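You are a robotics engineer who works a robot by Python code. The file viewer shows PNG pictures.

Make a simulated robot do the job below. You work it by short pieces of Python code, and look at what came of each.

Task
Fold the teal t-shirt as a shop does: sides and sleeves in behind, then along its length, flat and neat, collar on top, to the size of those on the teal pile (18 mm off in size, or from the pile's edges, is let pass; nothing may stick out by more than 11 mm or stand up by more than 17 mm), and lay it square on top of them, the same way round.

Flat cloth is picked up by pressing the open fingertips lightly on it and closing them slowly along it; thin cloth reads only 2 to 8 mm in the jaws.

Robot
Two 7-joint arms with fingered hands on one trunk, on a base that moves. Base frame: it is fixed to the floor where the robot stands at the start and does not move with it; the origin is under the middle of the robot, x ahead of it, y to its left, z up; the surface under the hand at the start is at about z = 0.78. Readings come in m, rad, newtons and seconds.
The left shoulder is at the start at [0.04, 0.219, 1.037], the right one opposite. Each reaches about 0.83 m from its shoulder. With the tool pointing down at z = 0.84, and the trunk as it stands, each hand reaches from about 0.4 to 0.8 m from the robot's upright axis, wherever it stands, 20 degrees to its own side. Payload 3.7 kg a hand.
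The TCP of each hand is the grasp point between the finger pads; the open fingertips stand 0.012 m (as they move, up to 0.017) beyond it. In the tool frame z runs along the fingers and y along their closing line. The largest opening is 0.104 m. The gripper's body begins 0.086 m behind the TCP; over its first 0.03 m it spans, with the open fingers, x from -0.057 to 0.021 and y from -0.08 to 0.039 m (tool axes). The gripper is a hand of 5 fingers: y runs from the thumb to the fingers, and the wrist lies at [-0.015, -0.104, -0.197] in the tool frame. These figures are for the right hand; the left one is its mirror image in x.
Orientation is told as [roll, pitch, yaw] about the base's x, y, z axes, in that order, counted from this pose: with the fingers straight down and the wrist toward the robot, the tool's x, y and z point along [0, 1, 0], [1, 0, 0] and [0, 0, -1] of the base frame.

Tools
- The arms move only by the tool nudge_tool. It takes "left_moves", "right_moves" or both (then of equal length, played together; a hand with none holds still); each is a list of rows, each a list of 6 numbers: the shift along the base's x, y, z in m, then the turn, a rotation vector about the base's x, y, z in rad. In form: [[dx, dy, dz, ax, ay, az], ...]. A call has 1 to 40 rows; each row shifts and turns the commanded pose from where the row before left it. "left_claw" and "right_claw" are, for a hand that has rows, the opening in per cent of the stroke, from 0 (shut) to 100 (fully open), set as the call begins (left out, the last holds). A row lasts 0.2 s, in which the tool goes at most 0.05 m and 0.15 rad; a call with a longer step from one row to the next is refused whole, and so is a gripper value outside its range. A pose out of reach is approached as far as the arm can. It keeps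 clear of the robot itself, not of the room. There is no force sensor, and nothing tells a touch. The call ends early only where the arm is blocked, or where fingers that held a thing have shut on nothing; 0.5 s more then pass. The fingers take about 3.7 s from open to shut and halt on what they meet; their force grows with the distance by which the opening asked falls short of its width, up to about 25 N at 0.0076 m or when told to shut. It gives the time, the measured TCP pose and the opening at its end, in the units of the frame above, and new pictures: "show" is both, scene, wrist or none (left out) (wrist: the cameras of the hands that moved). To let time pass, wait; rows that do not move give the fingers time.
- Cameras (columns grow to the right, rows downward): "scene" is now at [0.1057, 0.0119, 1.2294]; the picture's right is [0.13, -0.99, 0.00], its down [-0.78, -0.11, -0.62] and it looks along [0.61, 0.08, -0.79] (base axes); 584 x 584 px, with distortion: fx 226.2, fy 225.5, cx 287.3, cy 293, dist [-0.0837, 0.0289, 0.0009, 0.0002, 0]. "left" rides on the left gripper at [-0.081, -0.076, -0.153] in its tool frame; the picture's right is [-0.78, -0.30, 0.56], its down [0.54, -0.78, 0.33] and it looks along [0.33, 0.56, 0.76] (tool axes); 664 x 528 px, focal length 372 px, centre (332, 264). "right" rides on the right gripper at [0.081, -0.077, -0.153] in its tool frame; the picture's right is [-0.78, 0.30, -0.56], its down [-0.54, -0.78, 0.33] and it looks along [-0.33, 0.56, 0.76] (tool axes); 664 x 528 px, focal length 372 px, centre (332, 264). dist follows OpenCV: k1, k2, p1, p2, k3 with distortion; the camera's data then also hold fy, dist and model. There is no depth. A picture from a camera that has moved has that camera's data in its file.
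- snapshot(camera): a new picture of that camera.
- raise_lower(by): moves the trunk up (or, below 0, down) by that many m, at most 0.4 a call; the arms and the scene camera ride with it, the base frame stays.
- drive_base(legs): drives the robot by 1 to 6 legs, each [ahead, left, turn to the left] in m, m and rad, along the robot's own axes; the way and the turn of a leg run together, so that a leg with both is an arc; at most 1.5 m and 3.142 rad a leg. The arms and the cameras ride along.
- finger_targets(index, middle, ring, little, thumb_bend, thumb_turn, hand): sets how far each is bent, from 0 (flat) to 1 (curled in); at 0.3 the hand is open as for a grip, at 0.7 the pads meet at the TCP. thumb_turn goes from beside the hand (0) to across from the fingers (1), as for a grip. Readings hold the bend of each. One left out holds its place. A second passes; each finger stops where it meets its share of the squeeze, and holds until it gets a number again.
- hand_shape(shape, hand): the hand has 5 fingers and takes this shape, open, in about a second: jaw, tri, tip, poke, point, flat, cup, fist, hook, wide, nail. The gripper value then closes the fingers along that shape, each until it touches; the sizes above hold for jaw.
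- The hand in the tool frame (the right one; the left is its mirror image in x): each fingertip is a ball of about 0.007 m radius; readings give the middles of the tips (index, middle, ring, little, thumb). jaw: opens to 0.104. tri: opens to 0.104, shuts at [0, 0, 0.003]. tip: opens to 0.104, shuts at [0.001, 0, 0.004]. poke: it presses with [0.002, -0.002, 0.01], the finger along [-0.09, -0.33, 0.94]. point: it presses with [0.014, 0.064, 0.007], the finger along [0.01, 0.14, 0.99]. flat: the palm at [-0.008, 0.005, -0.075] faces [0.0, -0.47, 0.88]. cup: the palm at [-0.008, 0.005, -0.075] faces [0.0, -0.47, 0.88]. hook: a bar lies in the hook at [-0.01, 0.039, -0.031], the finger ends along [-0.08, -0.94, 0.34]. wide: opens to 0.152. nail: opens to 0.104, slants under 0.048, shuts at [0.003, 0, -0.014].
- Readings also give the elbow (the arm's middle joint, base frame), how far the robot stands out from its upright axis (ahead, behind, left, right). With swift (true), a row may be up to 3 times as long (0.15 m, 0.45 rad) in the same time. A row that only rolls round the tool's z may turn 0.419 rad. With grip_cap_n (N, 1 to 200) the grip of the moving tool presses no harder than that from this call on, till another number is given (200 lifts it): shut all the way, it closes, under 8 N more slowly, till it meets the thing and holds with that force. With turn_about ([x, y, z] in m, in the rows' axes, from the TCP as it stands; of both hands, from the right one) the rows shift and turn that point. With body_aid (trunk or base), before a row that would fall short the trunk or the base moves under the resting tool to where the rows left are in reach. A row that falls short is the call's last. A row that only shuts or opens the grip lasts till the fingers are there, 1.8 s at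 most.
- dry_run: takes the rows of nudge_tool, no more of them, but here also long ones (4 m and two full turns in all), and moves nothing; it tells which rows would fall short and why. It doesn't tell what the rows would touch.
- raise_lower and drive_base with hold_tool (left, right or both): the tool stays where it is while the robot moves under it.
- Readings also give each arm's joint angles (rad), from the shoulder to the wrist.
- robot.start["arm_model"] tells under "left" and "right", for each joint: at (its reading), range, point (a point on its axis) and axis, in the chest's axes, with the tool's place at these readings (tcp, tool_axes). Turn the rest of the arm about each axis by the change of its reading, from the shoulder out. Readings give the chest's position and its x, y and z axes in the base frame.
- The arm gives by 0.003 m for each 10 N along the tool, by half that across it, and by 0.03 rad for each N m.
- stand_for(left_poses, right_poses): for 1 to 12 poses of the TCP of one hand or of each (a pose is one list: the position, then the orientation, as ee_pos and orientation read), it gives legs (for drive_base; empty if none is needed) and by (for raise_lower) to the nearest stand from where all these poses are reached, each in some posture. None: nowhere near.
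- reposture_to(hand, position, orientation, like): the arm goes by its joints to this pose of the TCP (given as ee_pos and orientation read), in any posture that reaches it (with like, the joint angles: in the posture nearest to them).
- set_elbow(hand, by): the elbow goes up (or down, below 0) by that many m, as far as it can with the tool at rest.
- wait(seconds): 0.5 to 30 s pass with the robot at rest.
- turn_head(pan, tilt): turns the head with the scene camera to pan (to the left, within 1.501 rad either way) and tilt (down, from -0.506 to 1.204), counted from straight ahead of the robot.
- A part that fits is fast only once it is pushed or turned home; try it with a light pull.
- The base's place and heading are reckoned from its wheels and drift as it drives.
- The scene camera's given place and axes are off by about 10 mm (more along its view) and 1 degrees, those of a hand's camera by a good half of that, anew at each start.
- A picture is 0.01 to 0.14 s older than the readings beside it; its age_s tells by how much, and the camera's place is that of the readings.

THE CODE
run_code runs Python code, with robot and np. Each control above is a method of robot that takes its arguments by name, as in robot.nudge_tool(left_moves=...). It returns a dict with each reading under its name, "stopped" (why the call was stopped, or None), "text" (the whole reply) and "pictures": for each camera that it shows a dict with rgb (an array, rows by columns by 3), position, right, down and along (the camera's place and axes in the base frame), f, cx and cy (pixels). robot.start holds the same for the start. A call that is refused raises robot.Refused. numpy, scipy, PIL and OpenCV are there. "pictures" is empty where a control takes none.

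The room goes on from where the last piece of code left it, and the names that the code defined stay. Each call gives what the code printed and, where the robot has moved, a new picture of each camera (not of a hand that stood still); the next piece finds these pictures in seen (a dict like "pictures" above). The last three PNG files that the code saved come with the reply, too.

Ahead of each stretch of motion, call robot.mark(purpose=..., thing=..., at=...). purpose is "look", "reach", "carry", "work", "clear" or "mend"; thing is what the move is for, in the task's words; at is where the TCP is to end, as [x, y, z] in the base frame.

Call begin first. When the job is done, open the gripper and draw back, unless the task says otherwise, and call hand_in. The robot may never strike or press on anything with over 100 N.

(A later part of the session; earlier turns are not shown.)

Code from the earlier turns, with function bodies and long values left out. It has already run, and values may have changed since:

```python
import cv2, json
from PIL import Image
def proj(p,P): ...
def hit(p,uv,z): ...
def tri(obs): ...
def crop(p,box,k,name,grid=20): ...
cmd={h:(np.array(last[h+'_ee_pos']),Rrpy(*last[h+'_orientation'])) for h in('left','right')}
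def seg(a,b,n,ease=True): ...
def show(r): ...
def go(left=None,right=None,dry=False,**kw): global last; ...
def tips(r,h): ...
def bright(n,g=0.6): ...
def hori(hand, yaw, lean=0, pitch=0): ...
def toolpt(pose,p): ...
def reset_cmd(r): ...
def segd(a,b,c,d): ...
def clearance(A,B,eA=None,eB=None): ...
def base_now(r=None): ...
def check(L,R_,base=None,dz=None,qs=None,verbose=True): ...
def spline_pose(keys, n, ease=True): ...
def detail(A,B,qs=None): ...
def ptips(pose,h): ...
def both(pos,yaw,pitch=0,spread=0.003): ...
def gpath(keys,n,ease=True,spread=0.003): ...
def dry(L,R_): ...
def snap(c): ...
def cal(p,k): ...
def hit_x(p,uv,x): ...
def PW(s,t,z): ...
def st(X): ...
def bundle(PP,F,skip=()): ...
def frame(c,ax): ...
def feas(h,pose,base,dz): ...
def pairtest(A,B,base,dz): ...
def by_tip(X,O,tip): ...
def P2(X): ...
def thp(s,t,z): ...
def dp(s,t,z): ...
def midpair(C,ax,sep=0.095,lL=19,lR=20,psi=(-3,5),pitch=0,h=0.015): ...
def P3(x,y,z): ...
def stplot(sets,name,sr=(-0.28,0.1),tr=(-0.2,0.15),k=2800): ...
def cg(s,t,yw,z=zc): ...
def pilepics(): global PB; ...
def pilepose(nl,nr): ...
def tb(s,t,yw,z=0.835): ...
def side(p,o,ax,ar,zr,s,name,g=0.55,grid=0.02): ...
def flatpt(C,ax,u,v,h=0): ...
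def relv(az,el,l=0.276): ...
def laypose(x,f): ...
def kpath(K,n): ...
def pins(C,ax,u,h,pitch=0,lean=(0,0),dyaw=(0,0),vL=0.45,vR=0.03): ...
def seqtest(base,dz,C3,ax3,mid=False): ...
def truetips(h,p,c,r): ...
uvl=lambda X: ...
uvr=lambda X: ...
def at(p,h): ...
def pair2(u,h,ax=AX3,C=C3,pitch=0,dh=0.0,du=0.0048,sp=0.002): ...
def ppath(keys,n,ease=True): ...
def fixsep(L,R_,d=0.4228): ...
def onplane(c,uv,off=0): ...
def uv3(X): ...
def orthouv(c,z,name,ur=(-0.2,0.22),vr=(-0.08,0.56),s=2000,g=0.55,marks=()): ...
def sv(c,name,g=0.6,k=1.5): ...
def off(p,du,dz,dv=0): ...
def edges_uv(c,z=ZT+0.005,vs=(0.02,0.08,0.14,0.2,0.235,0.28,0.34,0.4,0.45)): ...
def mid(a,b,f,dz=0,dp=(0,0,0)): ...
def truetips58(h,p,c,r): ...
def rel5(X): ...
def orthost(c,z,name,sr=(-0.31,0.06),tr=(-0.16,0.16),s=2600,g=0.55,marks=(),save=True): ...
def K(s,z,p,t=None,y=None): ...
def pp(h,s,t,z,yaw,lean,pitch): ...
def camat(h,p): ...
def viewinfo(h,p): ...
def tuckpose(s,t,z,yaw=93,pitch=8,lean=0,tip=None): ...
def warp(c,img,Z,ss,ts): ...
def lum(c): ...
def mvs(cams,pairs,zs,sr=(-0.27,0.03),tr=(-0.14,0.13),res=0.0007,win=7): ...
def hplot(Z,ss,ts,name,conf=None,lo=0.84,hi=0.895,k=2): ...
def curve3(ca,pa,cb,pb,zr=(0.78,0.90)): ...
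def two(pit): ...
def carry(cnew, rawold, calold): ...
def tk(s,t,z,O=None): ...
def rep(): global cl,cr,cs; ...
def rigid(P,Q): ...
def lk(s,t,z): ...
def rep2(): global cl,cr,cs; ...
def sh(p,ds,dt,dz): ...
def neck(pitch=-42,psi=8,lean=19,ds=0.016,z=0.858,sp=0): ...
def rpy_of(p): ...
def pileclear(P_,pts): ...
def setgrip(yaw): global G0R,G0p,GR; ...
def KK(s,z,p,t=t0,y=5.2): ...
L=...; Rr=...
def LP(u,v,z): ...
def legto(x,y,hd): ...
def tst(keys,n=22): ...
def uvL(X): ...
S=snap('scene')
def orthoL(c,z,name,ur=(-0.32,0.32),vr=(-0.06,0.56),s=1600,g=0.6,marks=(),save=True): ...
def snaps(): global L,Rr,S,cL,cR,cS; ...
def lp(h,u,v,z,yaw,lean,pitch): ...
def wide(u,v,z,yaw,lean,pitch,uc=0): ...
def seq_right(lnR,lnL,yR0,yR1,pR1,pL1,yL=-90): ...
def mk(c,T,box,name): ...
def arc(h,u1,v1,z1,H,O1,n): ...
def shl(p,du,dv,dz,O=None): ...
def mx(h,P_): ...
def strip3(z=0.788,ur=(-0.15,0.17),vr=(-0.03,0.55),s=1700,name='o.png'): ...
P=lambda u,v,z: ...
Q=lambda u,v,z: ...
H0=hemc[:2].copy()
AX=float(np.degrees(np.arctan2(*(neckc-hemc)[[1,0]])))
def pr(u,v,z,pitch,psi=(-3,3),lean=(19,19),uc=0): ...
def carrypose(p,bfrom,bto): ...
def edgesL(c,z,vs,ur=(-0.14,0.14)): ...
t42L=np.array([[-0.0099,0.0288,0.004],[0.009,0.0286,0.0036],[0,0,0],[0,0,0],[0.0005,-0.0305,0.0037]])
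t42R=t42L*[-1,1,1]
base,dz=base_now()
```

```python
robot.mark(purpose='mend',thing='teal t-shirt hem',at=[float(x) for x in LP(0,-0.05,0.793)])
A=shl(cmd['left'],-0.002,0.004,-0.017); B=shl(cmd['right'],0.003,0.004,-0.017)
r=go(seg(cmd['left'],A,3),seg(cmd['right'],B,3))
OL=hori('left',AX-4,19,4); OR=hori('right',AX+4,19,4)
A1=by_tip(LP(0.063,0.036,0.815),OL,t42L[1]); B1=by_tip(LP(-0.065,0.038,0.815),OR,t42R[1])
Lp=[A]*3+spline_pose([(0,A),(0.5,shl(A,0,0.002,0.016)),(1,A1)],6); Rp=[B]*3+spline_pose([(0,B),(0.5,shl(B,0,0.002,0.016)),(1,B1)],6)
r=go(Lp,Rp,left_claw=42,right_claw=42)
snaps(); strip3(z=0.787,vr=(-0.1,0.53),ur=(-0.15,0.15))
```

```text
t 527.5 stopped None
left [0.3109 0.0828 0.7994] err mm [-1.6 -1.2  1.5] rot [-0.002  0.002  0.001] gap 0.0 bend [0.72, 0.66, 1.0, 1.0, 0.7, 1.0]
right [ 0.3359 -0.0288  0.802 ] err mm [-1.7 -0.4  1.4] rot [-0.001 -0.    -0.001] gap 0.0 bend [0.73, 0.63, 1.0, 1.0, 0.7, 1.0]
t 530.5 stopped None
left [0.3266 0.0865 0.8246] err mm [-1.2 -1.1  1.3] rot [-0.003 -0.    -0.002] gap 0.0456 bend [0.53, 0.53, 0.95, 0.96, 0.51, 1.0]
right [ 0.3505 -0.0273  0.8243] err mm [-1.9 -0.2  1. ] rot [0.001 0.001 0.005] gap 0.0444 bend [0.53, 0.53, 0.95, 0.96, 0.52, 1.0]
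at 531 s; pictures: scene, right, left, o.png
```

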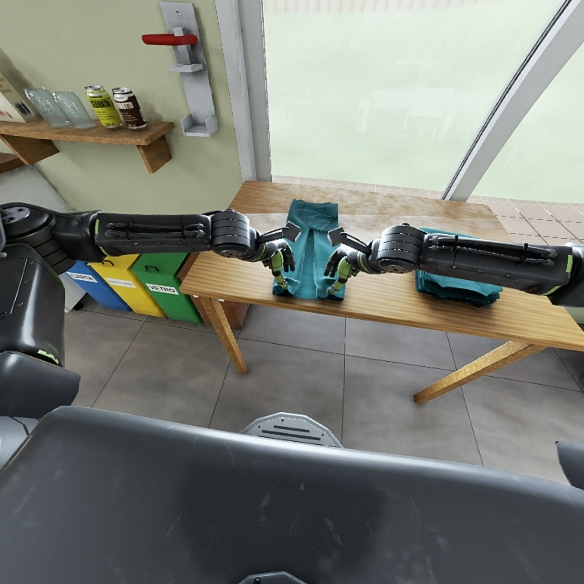

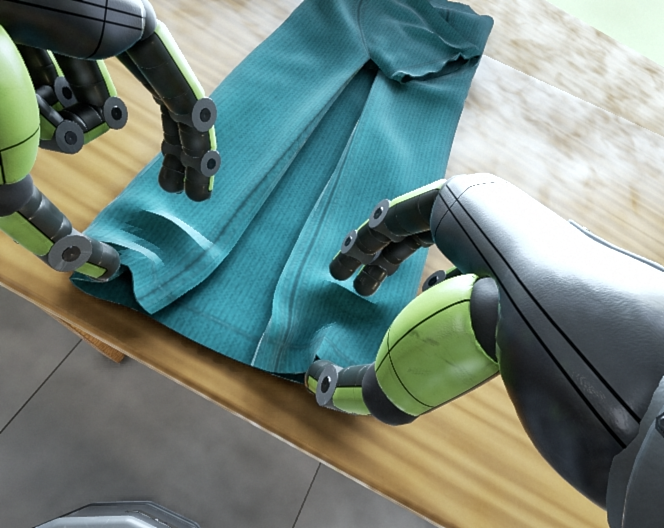

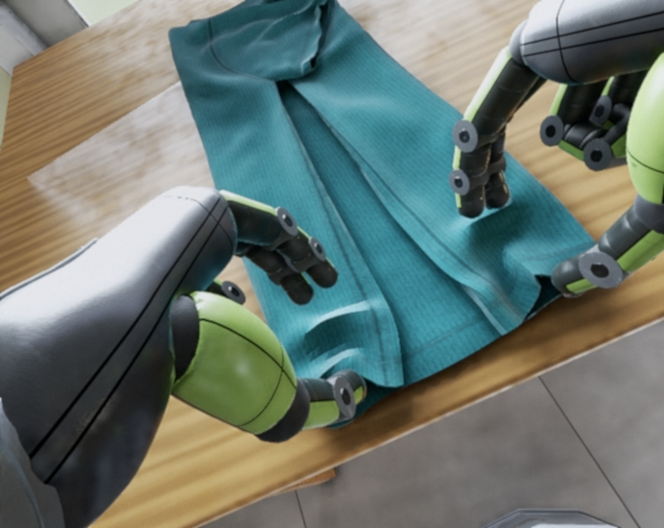

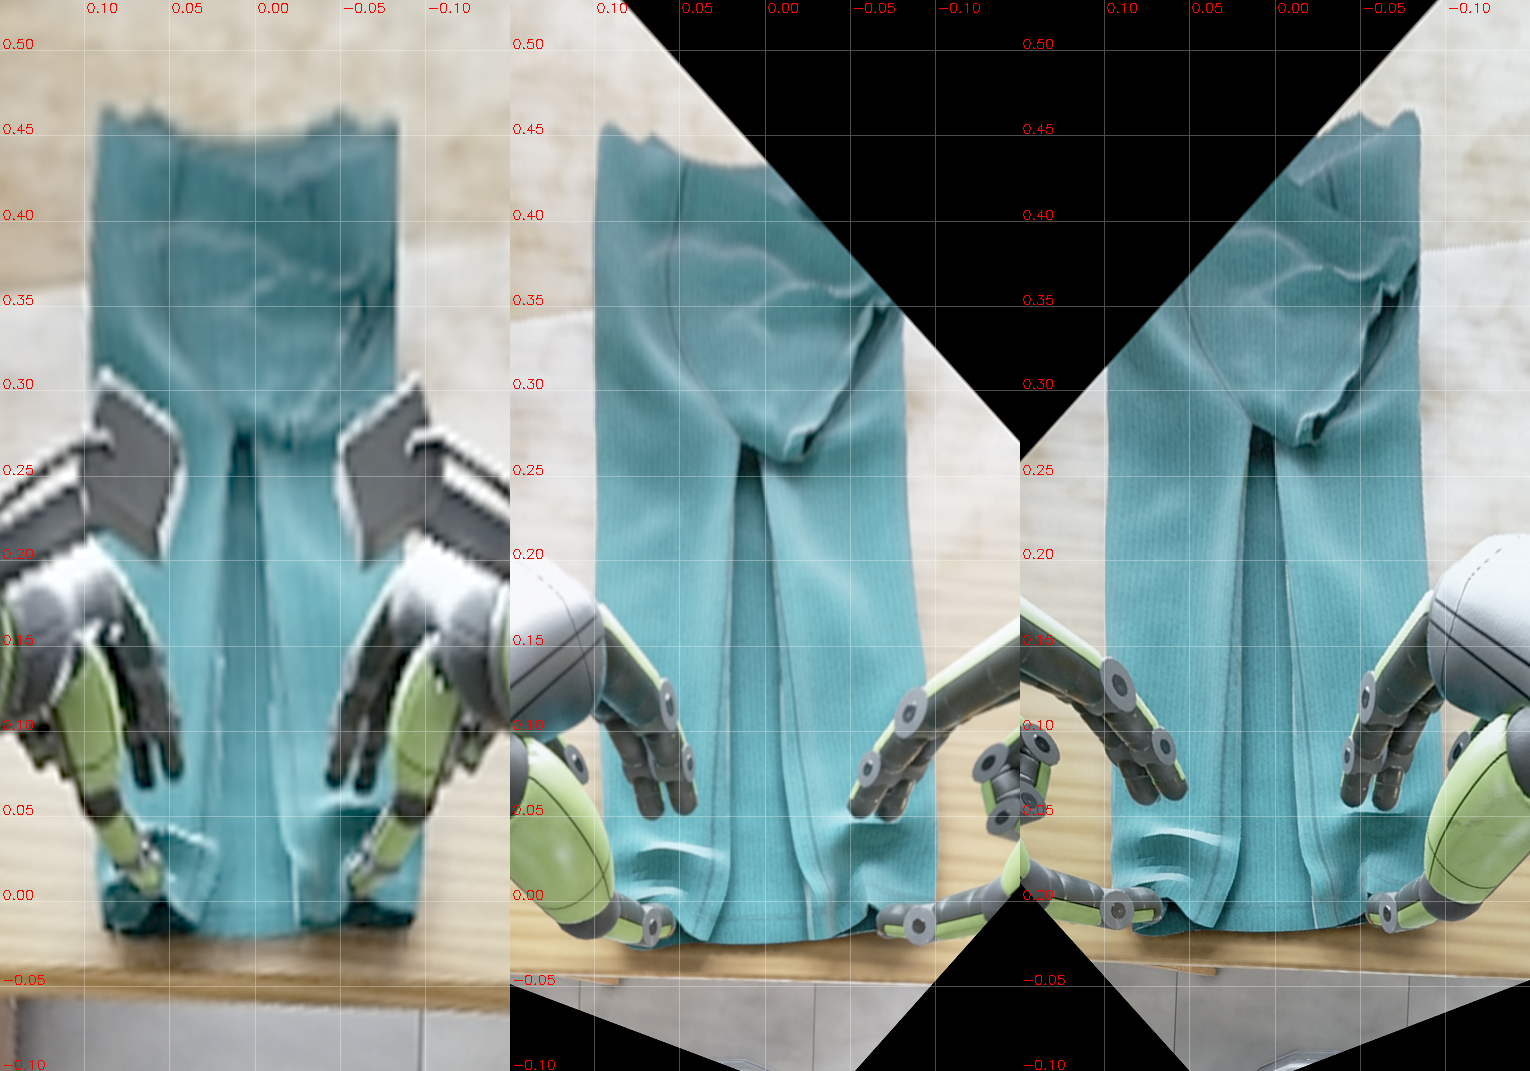

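```python
PL=lambda u,v,z: by_tip(LP(u,v,z),OL,t42L[1]); PR=lambda u,v,z: by_tip(LP(u,v,z),OR,t42R[1])
Lk=[(0,cmd['left']),(0.16,PL(0.066,0.062,0.812)),(0.26,PL(0.066,0.062,0.7955)),(0.46,PL(0.061,0.034,0.794)),(0.55,PL(0.060,0.029,0.7862)),(1,PL(0.060,-0.032,0.7862))]
Rk=[(0,cmd['right']),(0.16,PR(-0.068,0.072,0.814)),(0.26,PR(-0.068,0.074,0.799)),(0.46,PR(-0.062,0.040,0.7975)),(0.55,PR(-0.061,0.035,0.7898)),(1,PR(-0.061,-0.035,0.7898))]
Lp=spline_pose(Lk,22); Rp=spline_pose(Rk,22); print(mx('left',Lp),mx('right',Rp)); o,q=check(Lp,Rp,verbose=False); print(np.array(o).max(0),np.array(o).min(0)); d=dry(Lp,Rp); print(d)
if 'every row' in d:
    r=go(Lp,Rp); print(tips(r,'left')[[0,1,4],2],tips(r,'right')[[0,1,4],2])
    r=robot.raise_lower(by=0.07); last=r; reset_cmd(r); show(r)
    snaps(); strip3(z=0.785,vr=(-0.13,0.48),ur=(-0.15,0.15))
```

```text
(0.0105, 0.0) (0.0129, 0.0)
[ 0  0 40] [ 0  0 24]
every row is in reach
t 535.3 stopped None
left [0.2608 0.0702 0.7971] err mm [-0.8 -1.3  2.6] rot [-0.002 -0.009 -0.002] gap 0.0452 bend [0.54, 0.52, 0.95, 0.96, 0.53, 1.0]
right [ 0.2785 -0.0373  0.801 ] err mm [-1.5 -0.   2.9] rot [ 0.005 -0.01   0.003] gap 0.044 bend [0.53, 0.53, 0.95, 0.96, 0.52, 1.0]
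[0.79402295 0.78967076 0.79613229] [0.79911311 0.79240729 0.800271  ]
t 536.9 stopped None
left [0.2594 0.0702 0.8647] err mm [-1.3 -0.6  1. ] rot [0. 0. 0.] gap 0.044 bend [0.53, 0.53, 0.95, 0.96, 0.52, 1.0]
right [ 0.278  -0.0377  0.8687] err mm [-1.3 -0.6  1. ] rot [0. 0. 0.] gap 0.044 bend [0.53, 0.53, 0.95, 0.96, 0.52, 1.0]
at 537 s; pictures: scene, right, left, o.png
```

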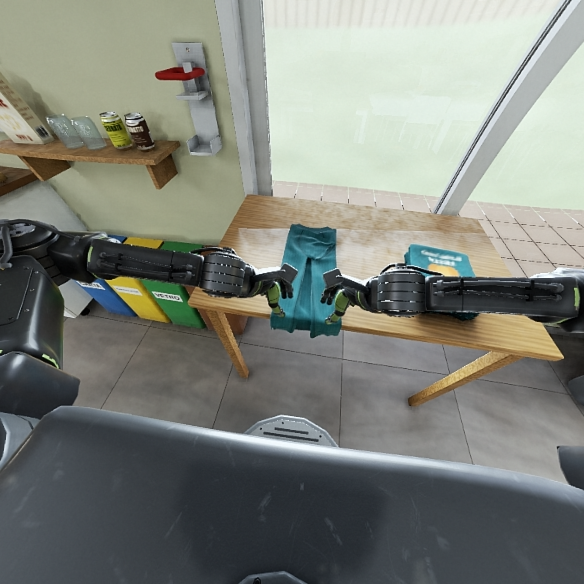

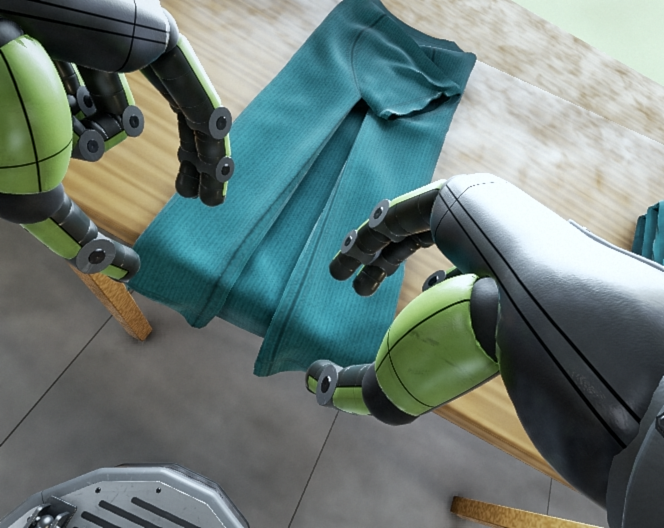

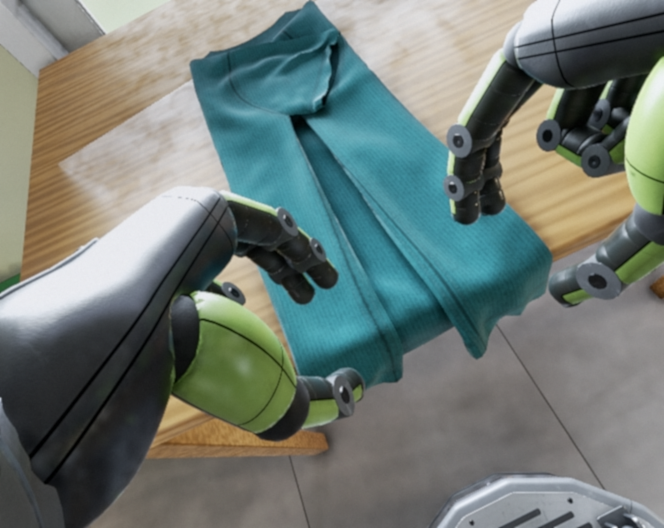

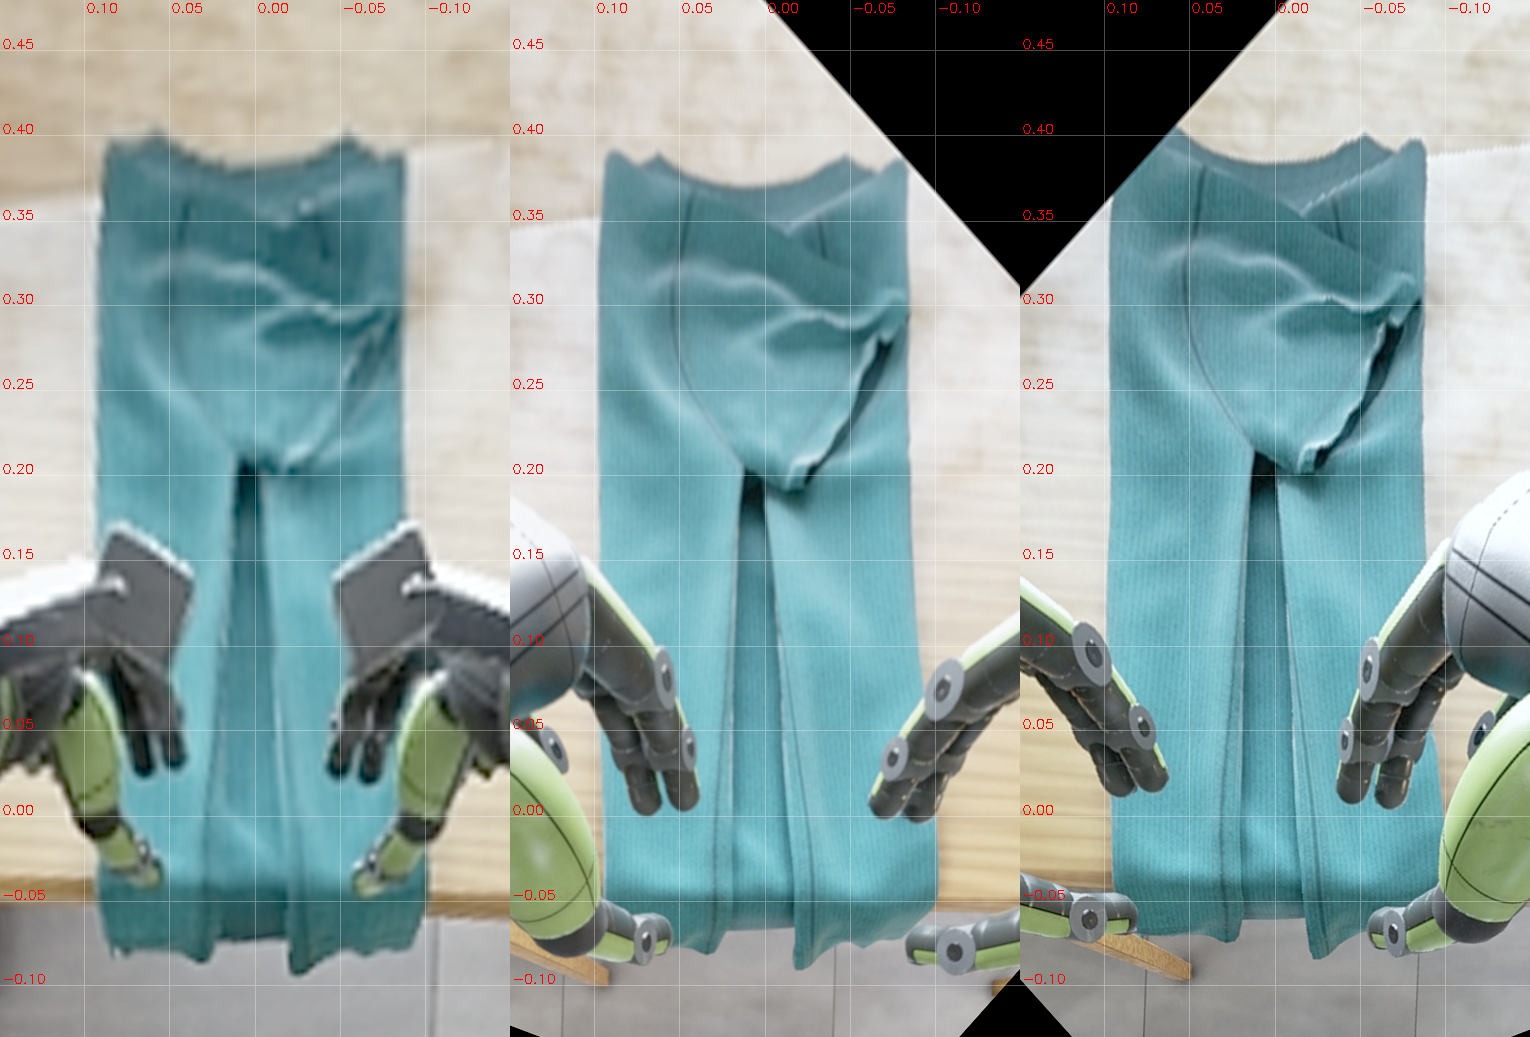

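```python
crop(L,(350,270,560,400),5,'c.png',grid=20); bright('c.png',0.5)
crop(Rr,(110,260,330,390),5,'c2.png',grid=20); bright('c2.png',0.5)
crop(S,(260,305,355,345),10,'c3.png',grid=10); bright('c3.png',0.5)
```

```text
at 537 s; pictures: c.png, c2.png, c3.png
```

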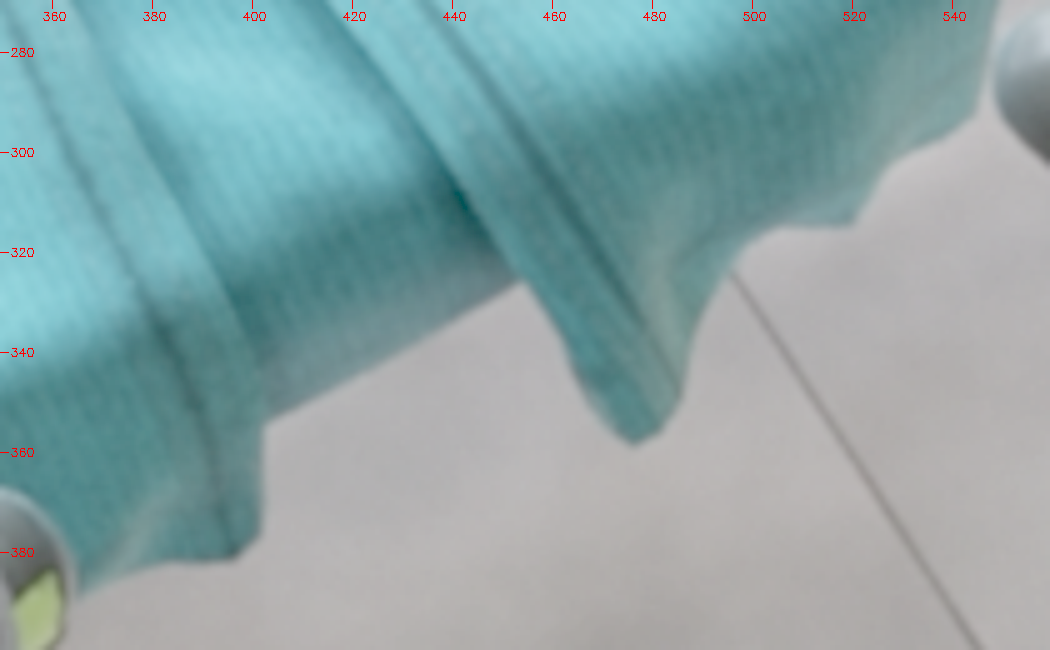

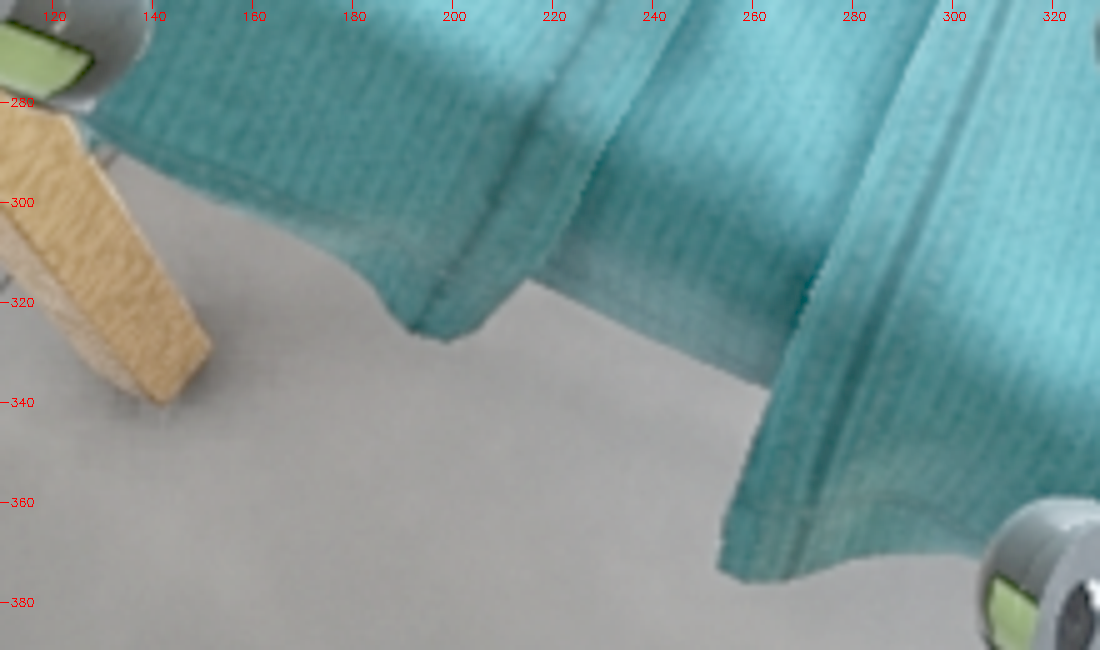

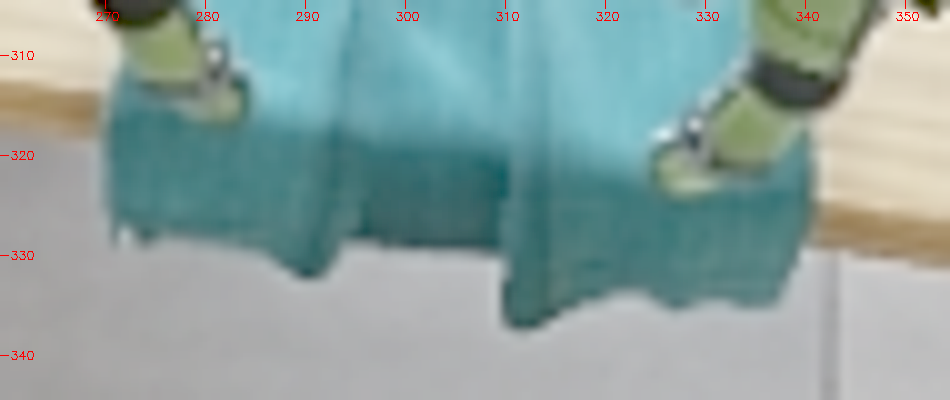

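```python
for n,obs in dict(flapR=[(cL,(477,358)),(cR,(261,376)),(cS,(312,337.3))],flapL=[(cL,(396,381)),(cR,(194,326)),(cS,(290.3,332.3))],bumpR=[(cL,(519,314)),(cS,(327,335.5))]).items():
    X,e_=tri(obs); print(n,uvL(X).round(3),X[2].round(3),np.round(e_,4))
# panel hem and table edge: intersect the planes of sight
def line_vz(c,pts,zs=(0.70,0.73,0.75,0.76,0.77,0.78)): return [(z,np.mean([uvL(hit(c,p,z)) for p in pts],0).round(3).tolist()) for z in zs]
print('L',line_vz(cL,[(404,354),(453,326)])); print('R',line_vz(cR,[(217,316),(263,337)])); print('S',line_vz(cS,[(296,328.7),(309,330)]))
print('edge top/bottom S right',line_vz(cS,[(345,325.3)]),line_vz(cS,[(345,330)]))
print('edge top/bottom S left',line_vz(cS,[(266,314)]),line_vz(cS,[(266,318)]))
print('edge L',line_vz(cL,[(560,260)],(0.76,0.78)),line_vz(cL,[(165,440)],(0.76,0.78)),'edge R',line_vz(cR,[(480,446)],(0.76,0.78)),line_vz(cR,[(30,238)],(0.76,0.78)))
```

```text
flapR [-0.026 -0.082] 0.763 [0.0053 0.0036 0.0018]
flapL [ 0.034 -0.072] 0.759 [0.0044 0.0041 0.0009]
bumpR [-0.066 -0.072] 0.764 [0.0017 0.0017]
L [(0.7, [-0.006, -0.046]), (0.73, [-0.003, -0.053]), (0.75, [-0.001, -0.058]), (0.76, [0.0, -0.06]), (0.77, [0.001, -0.063]), (0.78, [0.002, -0.065])]
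R [(0.7, [0.011, -0.037]), (0.73, [0.007, -0.045]), (0.75, [0.005, -0.05]), (0.76, [0.004, -0.053]), (0.77, [0.002, -0.056]), (0.78, [0.001, -0.059])]
S [(0.7, [-0.0, -0.025]), (0.73, [-0.0, -0.042]), (0.75, [0.0, -0.053]), (0.76, [0.0, -0.059]), (0.77, [0.0, -0.064]), (0.78, [0.001, -0.07])]
edge top/bottom S right [(0.7, [-0.132, 0.007]), (0.73, [-0.125, -0.011]), (0.75, [-0.121, -0.023]), (0.76, [-0.118, -0.03]), (0.77, [-0.116, -0.036]), (0.78, [-0.114, -0.042])] [(0.7, [-0.131, -0.01]), (0.73, [-0.125, -0.027]), (0.75, [-0.12, -0.039]), (0.76, [-0.118, -0.045]), (0.77, [-0.116, -0.051]), (0.78, [-0.113, -0.057])]
edge top/bottom S left [(0.7, [0.122, 0.015]), (0.73, [0.116, -0.004]), (0.75, [0.112, -0.016]), (0.76, [0.11, -0.022]), (0.77, [0.108, -0.029]), (0.78, [0.107, -0.035])] [(0.7, [0.119, 0.0]), (0.73, [0.113, -0.018]), (0.75, [0.11, -0.03]), (0.76, [0.108, -0.036]), (0.77, [0.106, -0.042]), (0.78, [0.104, -0.048])]
edge L [(0.76, [-0.115, -0.05]), (0.78, [-0.105, -0.056])] [(0.76, [0.22, -0.04]), (0.78, [0.206, -0.046])] edge R [(0.76, [-0.203, -0.053]), (0.78, [-0.191, -0.059])] [(0.76, [0.169, -0.064]), (0.78, [0.155, -0.069])]
at 537 s; pictures: none, as the robot has not moved
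```

```python
print(uvL(cmd['left'][0]),uvL(cmd['right'][0]))
PS=dict(psi=(-2,2),lean=(18,18))
keys=[(cmd['left'],cmd['right']),pr(0.057,-0.085,0.85,-25,**PS),pr(0.057,-0.112,0.81,-50,**PS),pr(0.057,-0.108,0.768,-64,**PS)]
T_=[0,0.35,0.7,1]
Lp=spline_pose([(t,k[0]) for t,k in zip(T_,keys)],13); Rp=spline_pose([(t,k[1]) for t,k in zip(T_,keys)],13); print(mx('left',Lp),mx('right',Rp))
o,q=check(Lp,Rp); print(q); d=dry(Lp,Rp); print(d)
if 'every row' in d:
    robot.mark(purpose='reach',thing='teal t-shirt hem',at=[float(x) for x in LP(0,-0.06,0.785)])
    r=go(Lp,Rp,left_claw=55,right_claw=55)
    snaps(); sv(L,'l.png',k=1.6,g=0.5); sv(Rr,'r.png',k=1.6,g=0.5)
```

```text
[ 0.05410462 -0.06160479] [-0.05535709 -0.06415522]
(0.0149, 0.128) (0.0148, 0.128)
[(0, 0, 26), (0, 0, 25), (0, 0, 24), (0, 2, 24), (2, 4, 24), (0, 0, 25), (0, 0, 26), (0, 0, 27), (0, 0, 27), (0, 0, 27), (0, 0, 27), (0, 0, 28), (0, 0, 28)]
{'left': array([ 0.83329228,  0.53021031, -2.25539439,  1.90041733, -1.27298315,
       -1.76286894,  2.21573556]), 'right': array([ 0.84031907,  0.5322713 , -2.26888499,  1.90454746, -1.26804516,
       -1.7793157 ,  2.21877494])}
every row is in reach
t 540.1 stopped None
left [0.213  0.0646 0.7704] err mm [-1.6 -0.1  2.4] rot [0.001 0.002 0.004] gap 0.0556 bend [0.48, 0.48, 0.95, 0.96, 0.5, 1.0]
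right [ 0.2344 -0.0474  0.7698] err mm [-2.2 -0.2  1.8] rot [ 0.002  0.003 -0.005] gap 0.056 bend [0.48, 0.48, 0.95, 0.96, 0.49, 1.0]
at 540 s; pictures: scene, right, left, l.png, r.png
```

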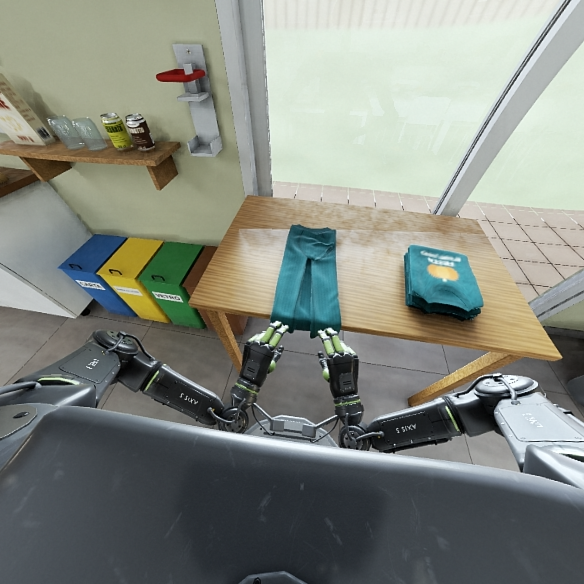

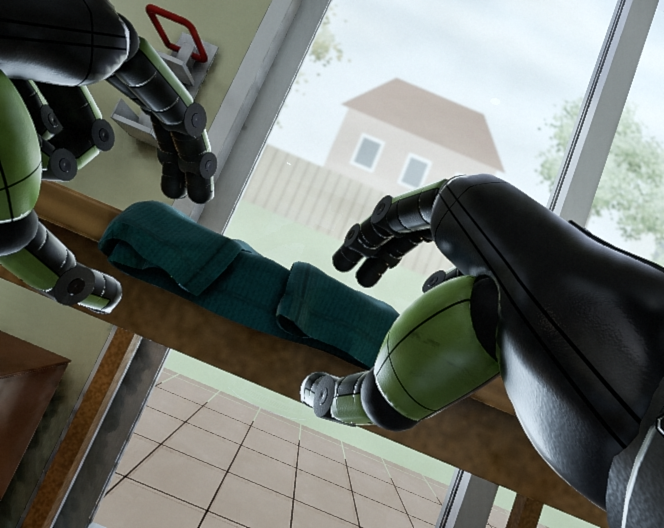

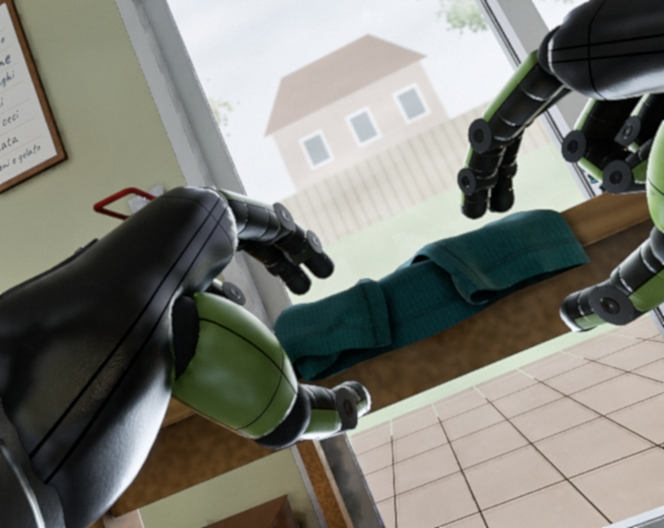

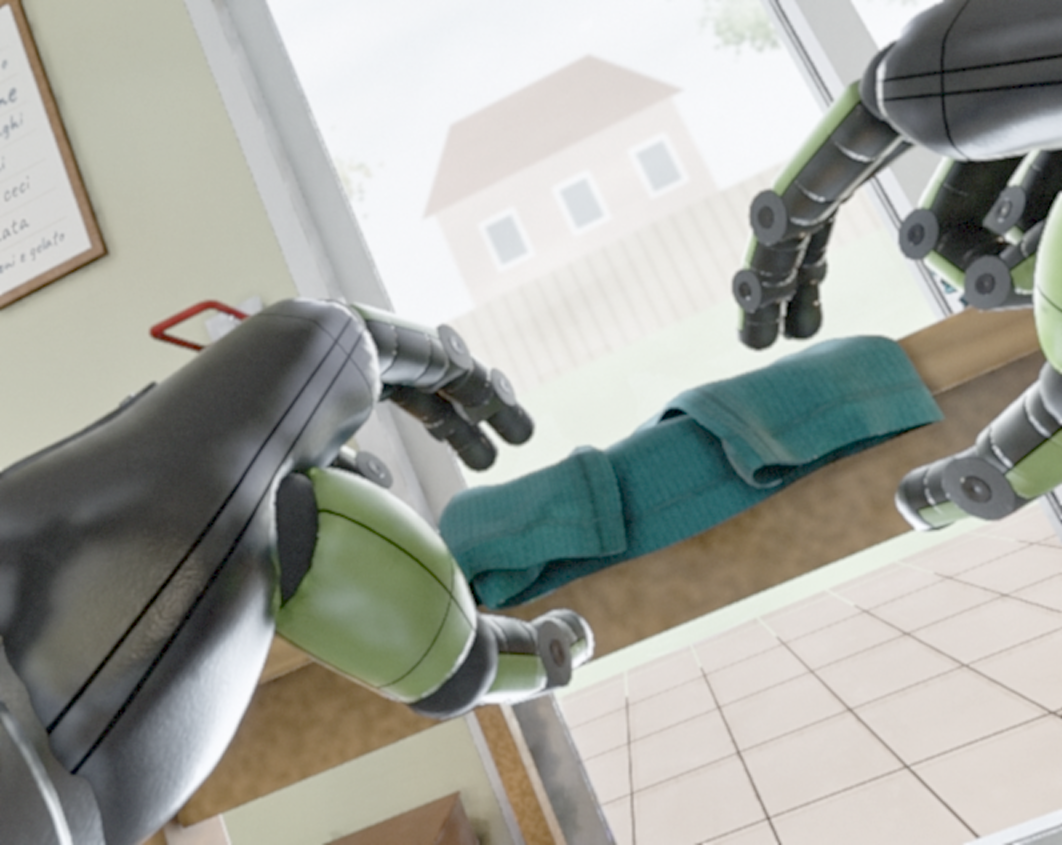

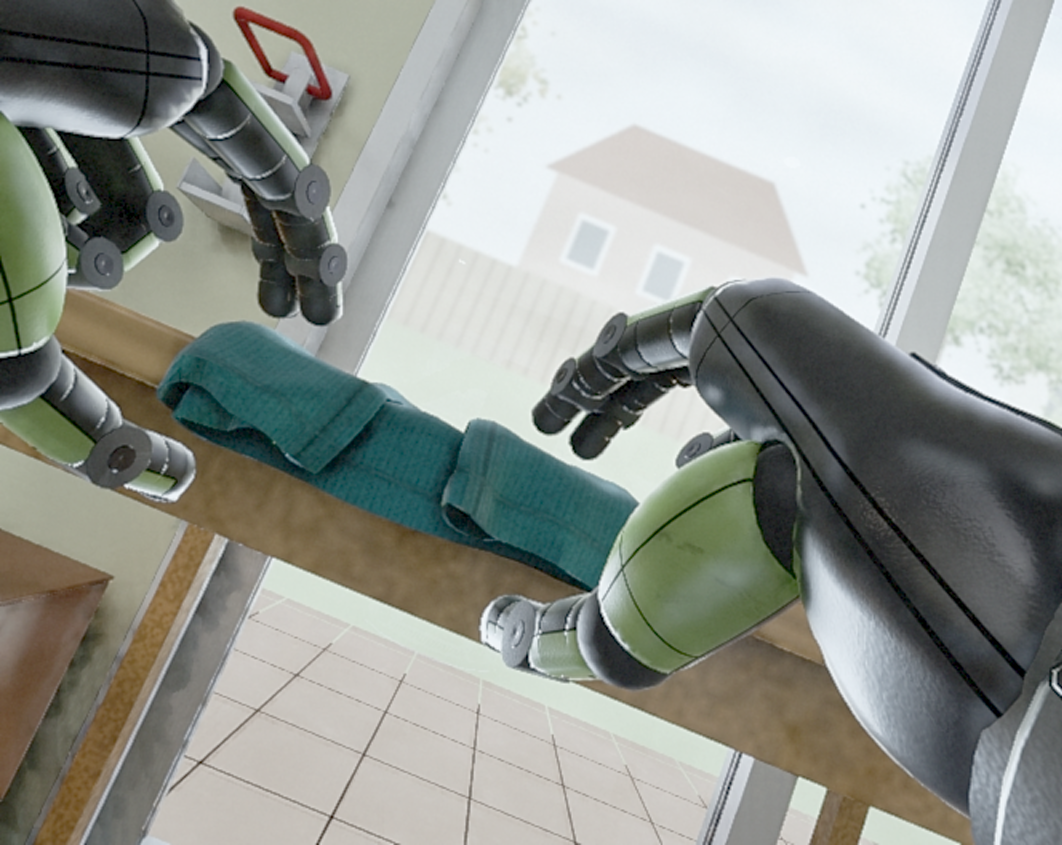

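```python
def vwarp(c,v,ur,zr,s=4000):
    us=np.arange(ur[1],ur[0],-1/s); zs=np.arange(zr[1],zr[0],-1/s); Z,Uu=np.meshgrid(zs,us,indexing='ij'); a=np.radians(AX)
    P=np.stack([H0[0]+v*np.cos(a)-Uu*np.sin(a),H0[1]+v*np.sin(a)+Uu*np.cos(a),Z],-1); q=proj(c,P).astype(np.float32)
    return cv2.remap(np.ascontiguousarray(c['rgb']),q[...,0],q[...,1],cv2.INTER_CUBIC)
def gridz(im,ur,zr,s=4000,g=0.5):
    im=(255*(im/255.)**g).astype(np.uint8)
    for z in np.arange(np.ceil(zr[0]/0.01)*0.01,zr[1],0.01): y=int((zr[1]-z)*s); cv2.line(im,(0,y),(14,y),(255,0,0),1); cv2.line(im,(im.shape[1]//2-6,y),(im.shape[1]//2+6,y),(255,0,0),1); cv2.putText(im,'%.2f'%z,(16,y+4),0,0.4,(255,0,0),1)
    for u in np.arange(np.ceil(ur[0]/0.02)*0.02,ur[1],0.02): x=int((ur[1]-u)*s); cv2.line(im,(x,0),(x,10),(255,0,0),1); cv2.putText(im,'%.2f'%u,(x-14,22),0,0.4,(255,0,0),1)
    return im
print(uvL(cL['position']),cL['position'][2],uvL(cR['position']),cR['position'][2])
ur=(-0.14,0.14); zr=(0.70,0.81)
Image.fromarray(np.vstack([gridz(vwarp(c,-0.058,ur,zr),ur,zr) for c in(cL,cR)])).save('o.png')
for h in('left','right'): T=tips(r,h)[[0,1,4]]; print(h,uvL(T).round(3).tolist(),T[:,2].round(3))
def nccv(ur,zr,vs):
    out=[]
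    for v in vs:
        best=-1
        ims=[cv2.GaussianBlur(vwarp(c,v,ur,zr,2500).astype(np.float32).sum(2),(0,0),1.5) for c in(cL,cR)]; ims=[i-cv2.GaussianBlur(i,(0,0),8) for i in ims]
        m=cv2.matchTemplate(ims[0],ims[1][12:-12],cv2.TM_CCOEFF_NORMED); out.append((round(v,3),round(float(m.max()),2),int(m.argmax())-12))
    return out
print(nccv((-0.03,0.03),(0.715,0.745),np.arange(-0.05,0.08,0.01)))
```

```text
[ 0.03127773 -0.29743779] 0.7784473835989832 [-0.02799701 -0.29440327] 0.7773315435684075
left [[0.047, -0.094], [0.064, -0.088], [0.057, -0.123]] [0.801 0.8   0.737]
right [[-0.047, -0.095], [-0.064, -0.089], [-0.056, -0.124]] [0.801 0.799 0.736]
[(np.float64(-0.05), 0.38, 12), (np.float64(-0.04), 0.05, 0), (np.float64(-0.03), 0.09, -8), (np.float64(-0.02), 0.11, -11), (np.float64(-0.01), 0.17, 12), (np.float64(0.0), 0.42, 12), (np.float64(0.01), 0.44, 12), (np.float64(0.02), 0.26, 12), (np.float64(0.03), 0.14, 12), (np.float64(0.04), 0.12, 12), (np.float64(0.05), 0.13, 11), (np.float64(0.06), 0.13, 12), (np.float64(0.07), 0.14, 12)]
at 540 s; pictures: o.png
```

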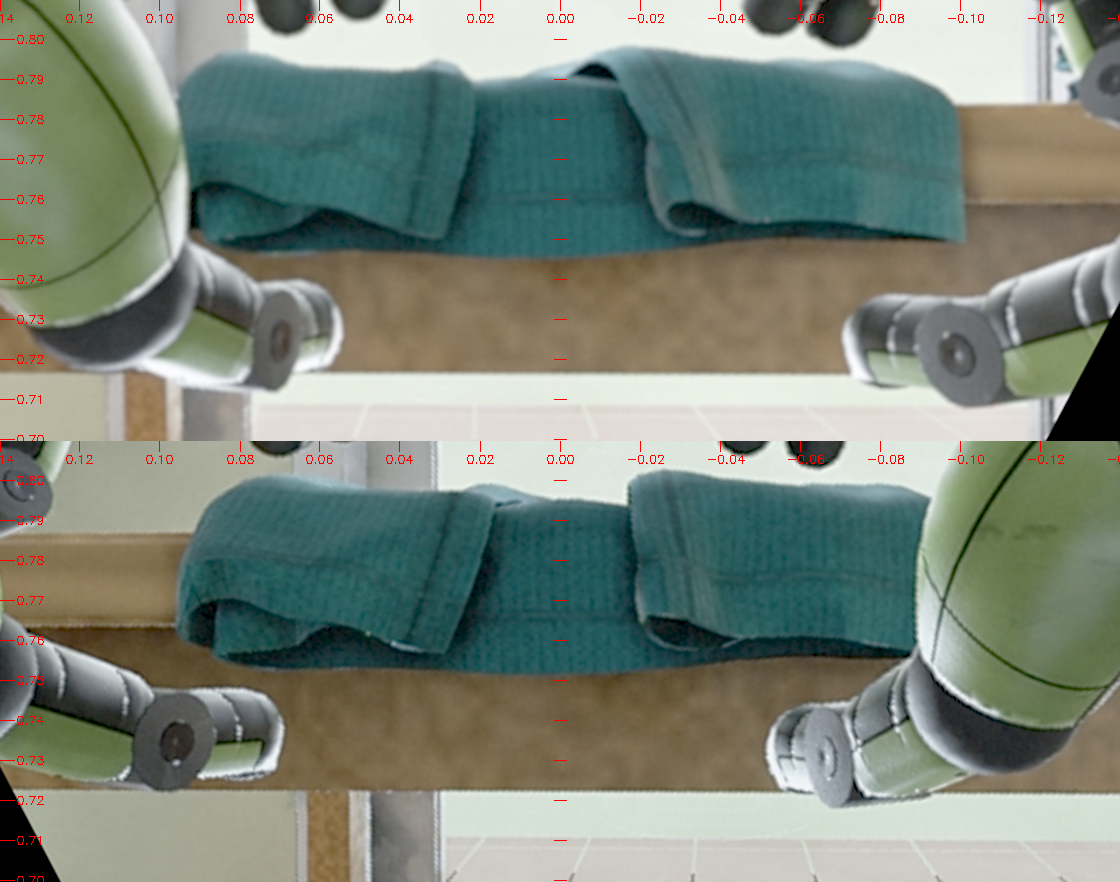

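```python
th70=np.array([0,-0.0455,0.003]); 
OL=hori('left',AX-2,18,-71); OR=hori('right',AX+2,18,-71)
pts=[(0.25,-0.085,0.727),(0.52,-0.036,0.727),(0.62,-0.035,0.736),(0.76,-0.047,0.745),(0.88,-0.056,0.754),(1,-0.060,0.766)]
Lk=[(0,cmd['left'])]+[(t,by_tip(LP(0.056,v,z-0.002),OL,th70)) for t,v,z in pts]; Rk=[(0,cmd['right'])]+[(t,by_tip(LP(-0.058,v-0.004,z),OR,th70)) for t,v,z in pts]
Lp=spline_pose(Lk,20); Rp=spline_pose(Rk,20); print(mx('left',Lp),mx('right',Rp))
print([(uvL(toolpt(p,[0,0.0445,0.004]))[1].round(3),toolpt(p,[0,0.0445,0.004])[2].round(3)) for p in Lp[::2]])
o,q=check(Lp,Rp); print(q); d=dry(Lp,Rp); print(d)
if 'every row' in d:
    r=go(Lp,Rp,left_claw=70,right_claw=70)
    for h in('left','right'): T=tips(r,h)[[0,1,4]]; print(h,uvL(T).round(3).tolist(),T[:,2].round(3))
    snaps(); sv(L,'l.png',k=1.6,g=0.5); sv(Rr,'r.png',k=1.6,g=0.5)
```

```text
(0.0141, 0.027) (0.0141, 0.027)
[(np.float64(-0.082), np.float64(0.807)), (np.float64(-0.074), np.float64(0.808)), (np.float64(-0.062), np.float64(0.81)), (np.float64(-0.042), np.float64(0.81)), (np.float64(-0.015), np.float64(0.81)), (np.float64(-0.005), np.float64(0.812)), (np.float64(-0.009), np.float64(0.823)), (np.float64(-0.02), np.float64(0.83)), (np.float64(-0.026), np.float64(0.838)), (np.float64(-0.029), np.float64(0.846))]
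[(0, 0, 28), (0, 0, 28), (0, 0, 28), (0, 0, 28), (0, 0, 28), (0, 0, 29), (0, 0, 29), (0, 0, 29), (0, 0, 29), (0, 0, 29), (0, 0, 29), (0, 0, 29), (0, 0, 29), (0, 0, 29), (0, 0, 29), (0, 0, 29), (0, 0, 29), (0, 0, 29), (0, 0, 29), (0, 0, 29)]
{'left': array([ 0.8138469 ,  0.60353811, -2.01780268,  1.84030733, -1.35967346,
       -1.56221576,  2.22669859]), 'right': array([ 0.83423215,  0.61218601, -2.05426283,  1.86216961, -1.35178169,
       -1.59629507,  2.22284165])}
every row is in reach
t 544.5 stopped None
left [0.2729 0.0759 0.8101] err mm [-0.8  0.1  2.2] rot [-0.003  0.002  0.002] gap 0.074 bend [0.42, 0.42, 0.95, 0.96, 0.41, 0.99]
right [ 0.29   -0.0384  0.8121] err mm [-2.  -0.6  2.2] rot [ 0.005  0.001 -0.004] gap 0.072 bend [0.42, 0.42, 0.95, 0.96, 0.43, 0.99]
left [[0.046, -0.035], [0.063, -0.028], [0.056, -0.06]] [0.85  0.848 0.767]
right [[-0.049, -0.039], [-0.065, -0.034], [-0.058, -0.066]] [0.853 0.851 0.768]
at 545 s; pictures: scene, right, left, l.png, r.png
```

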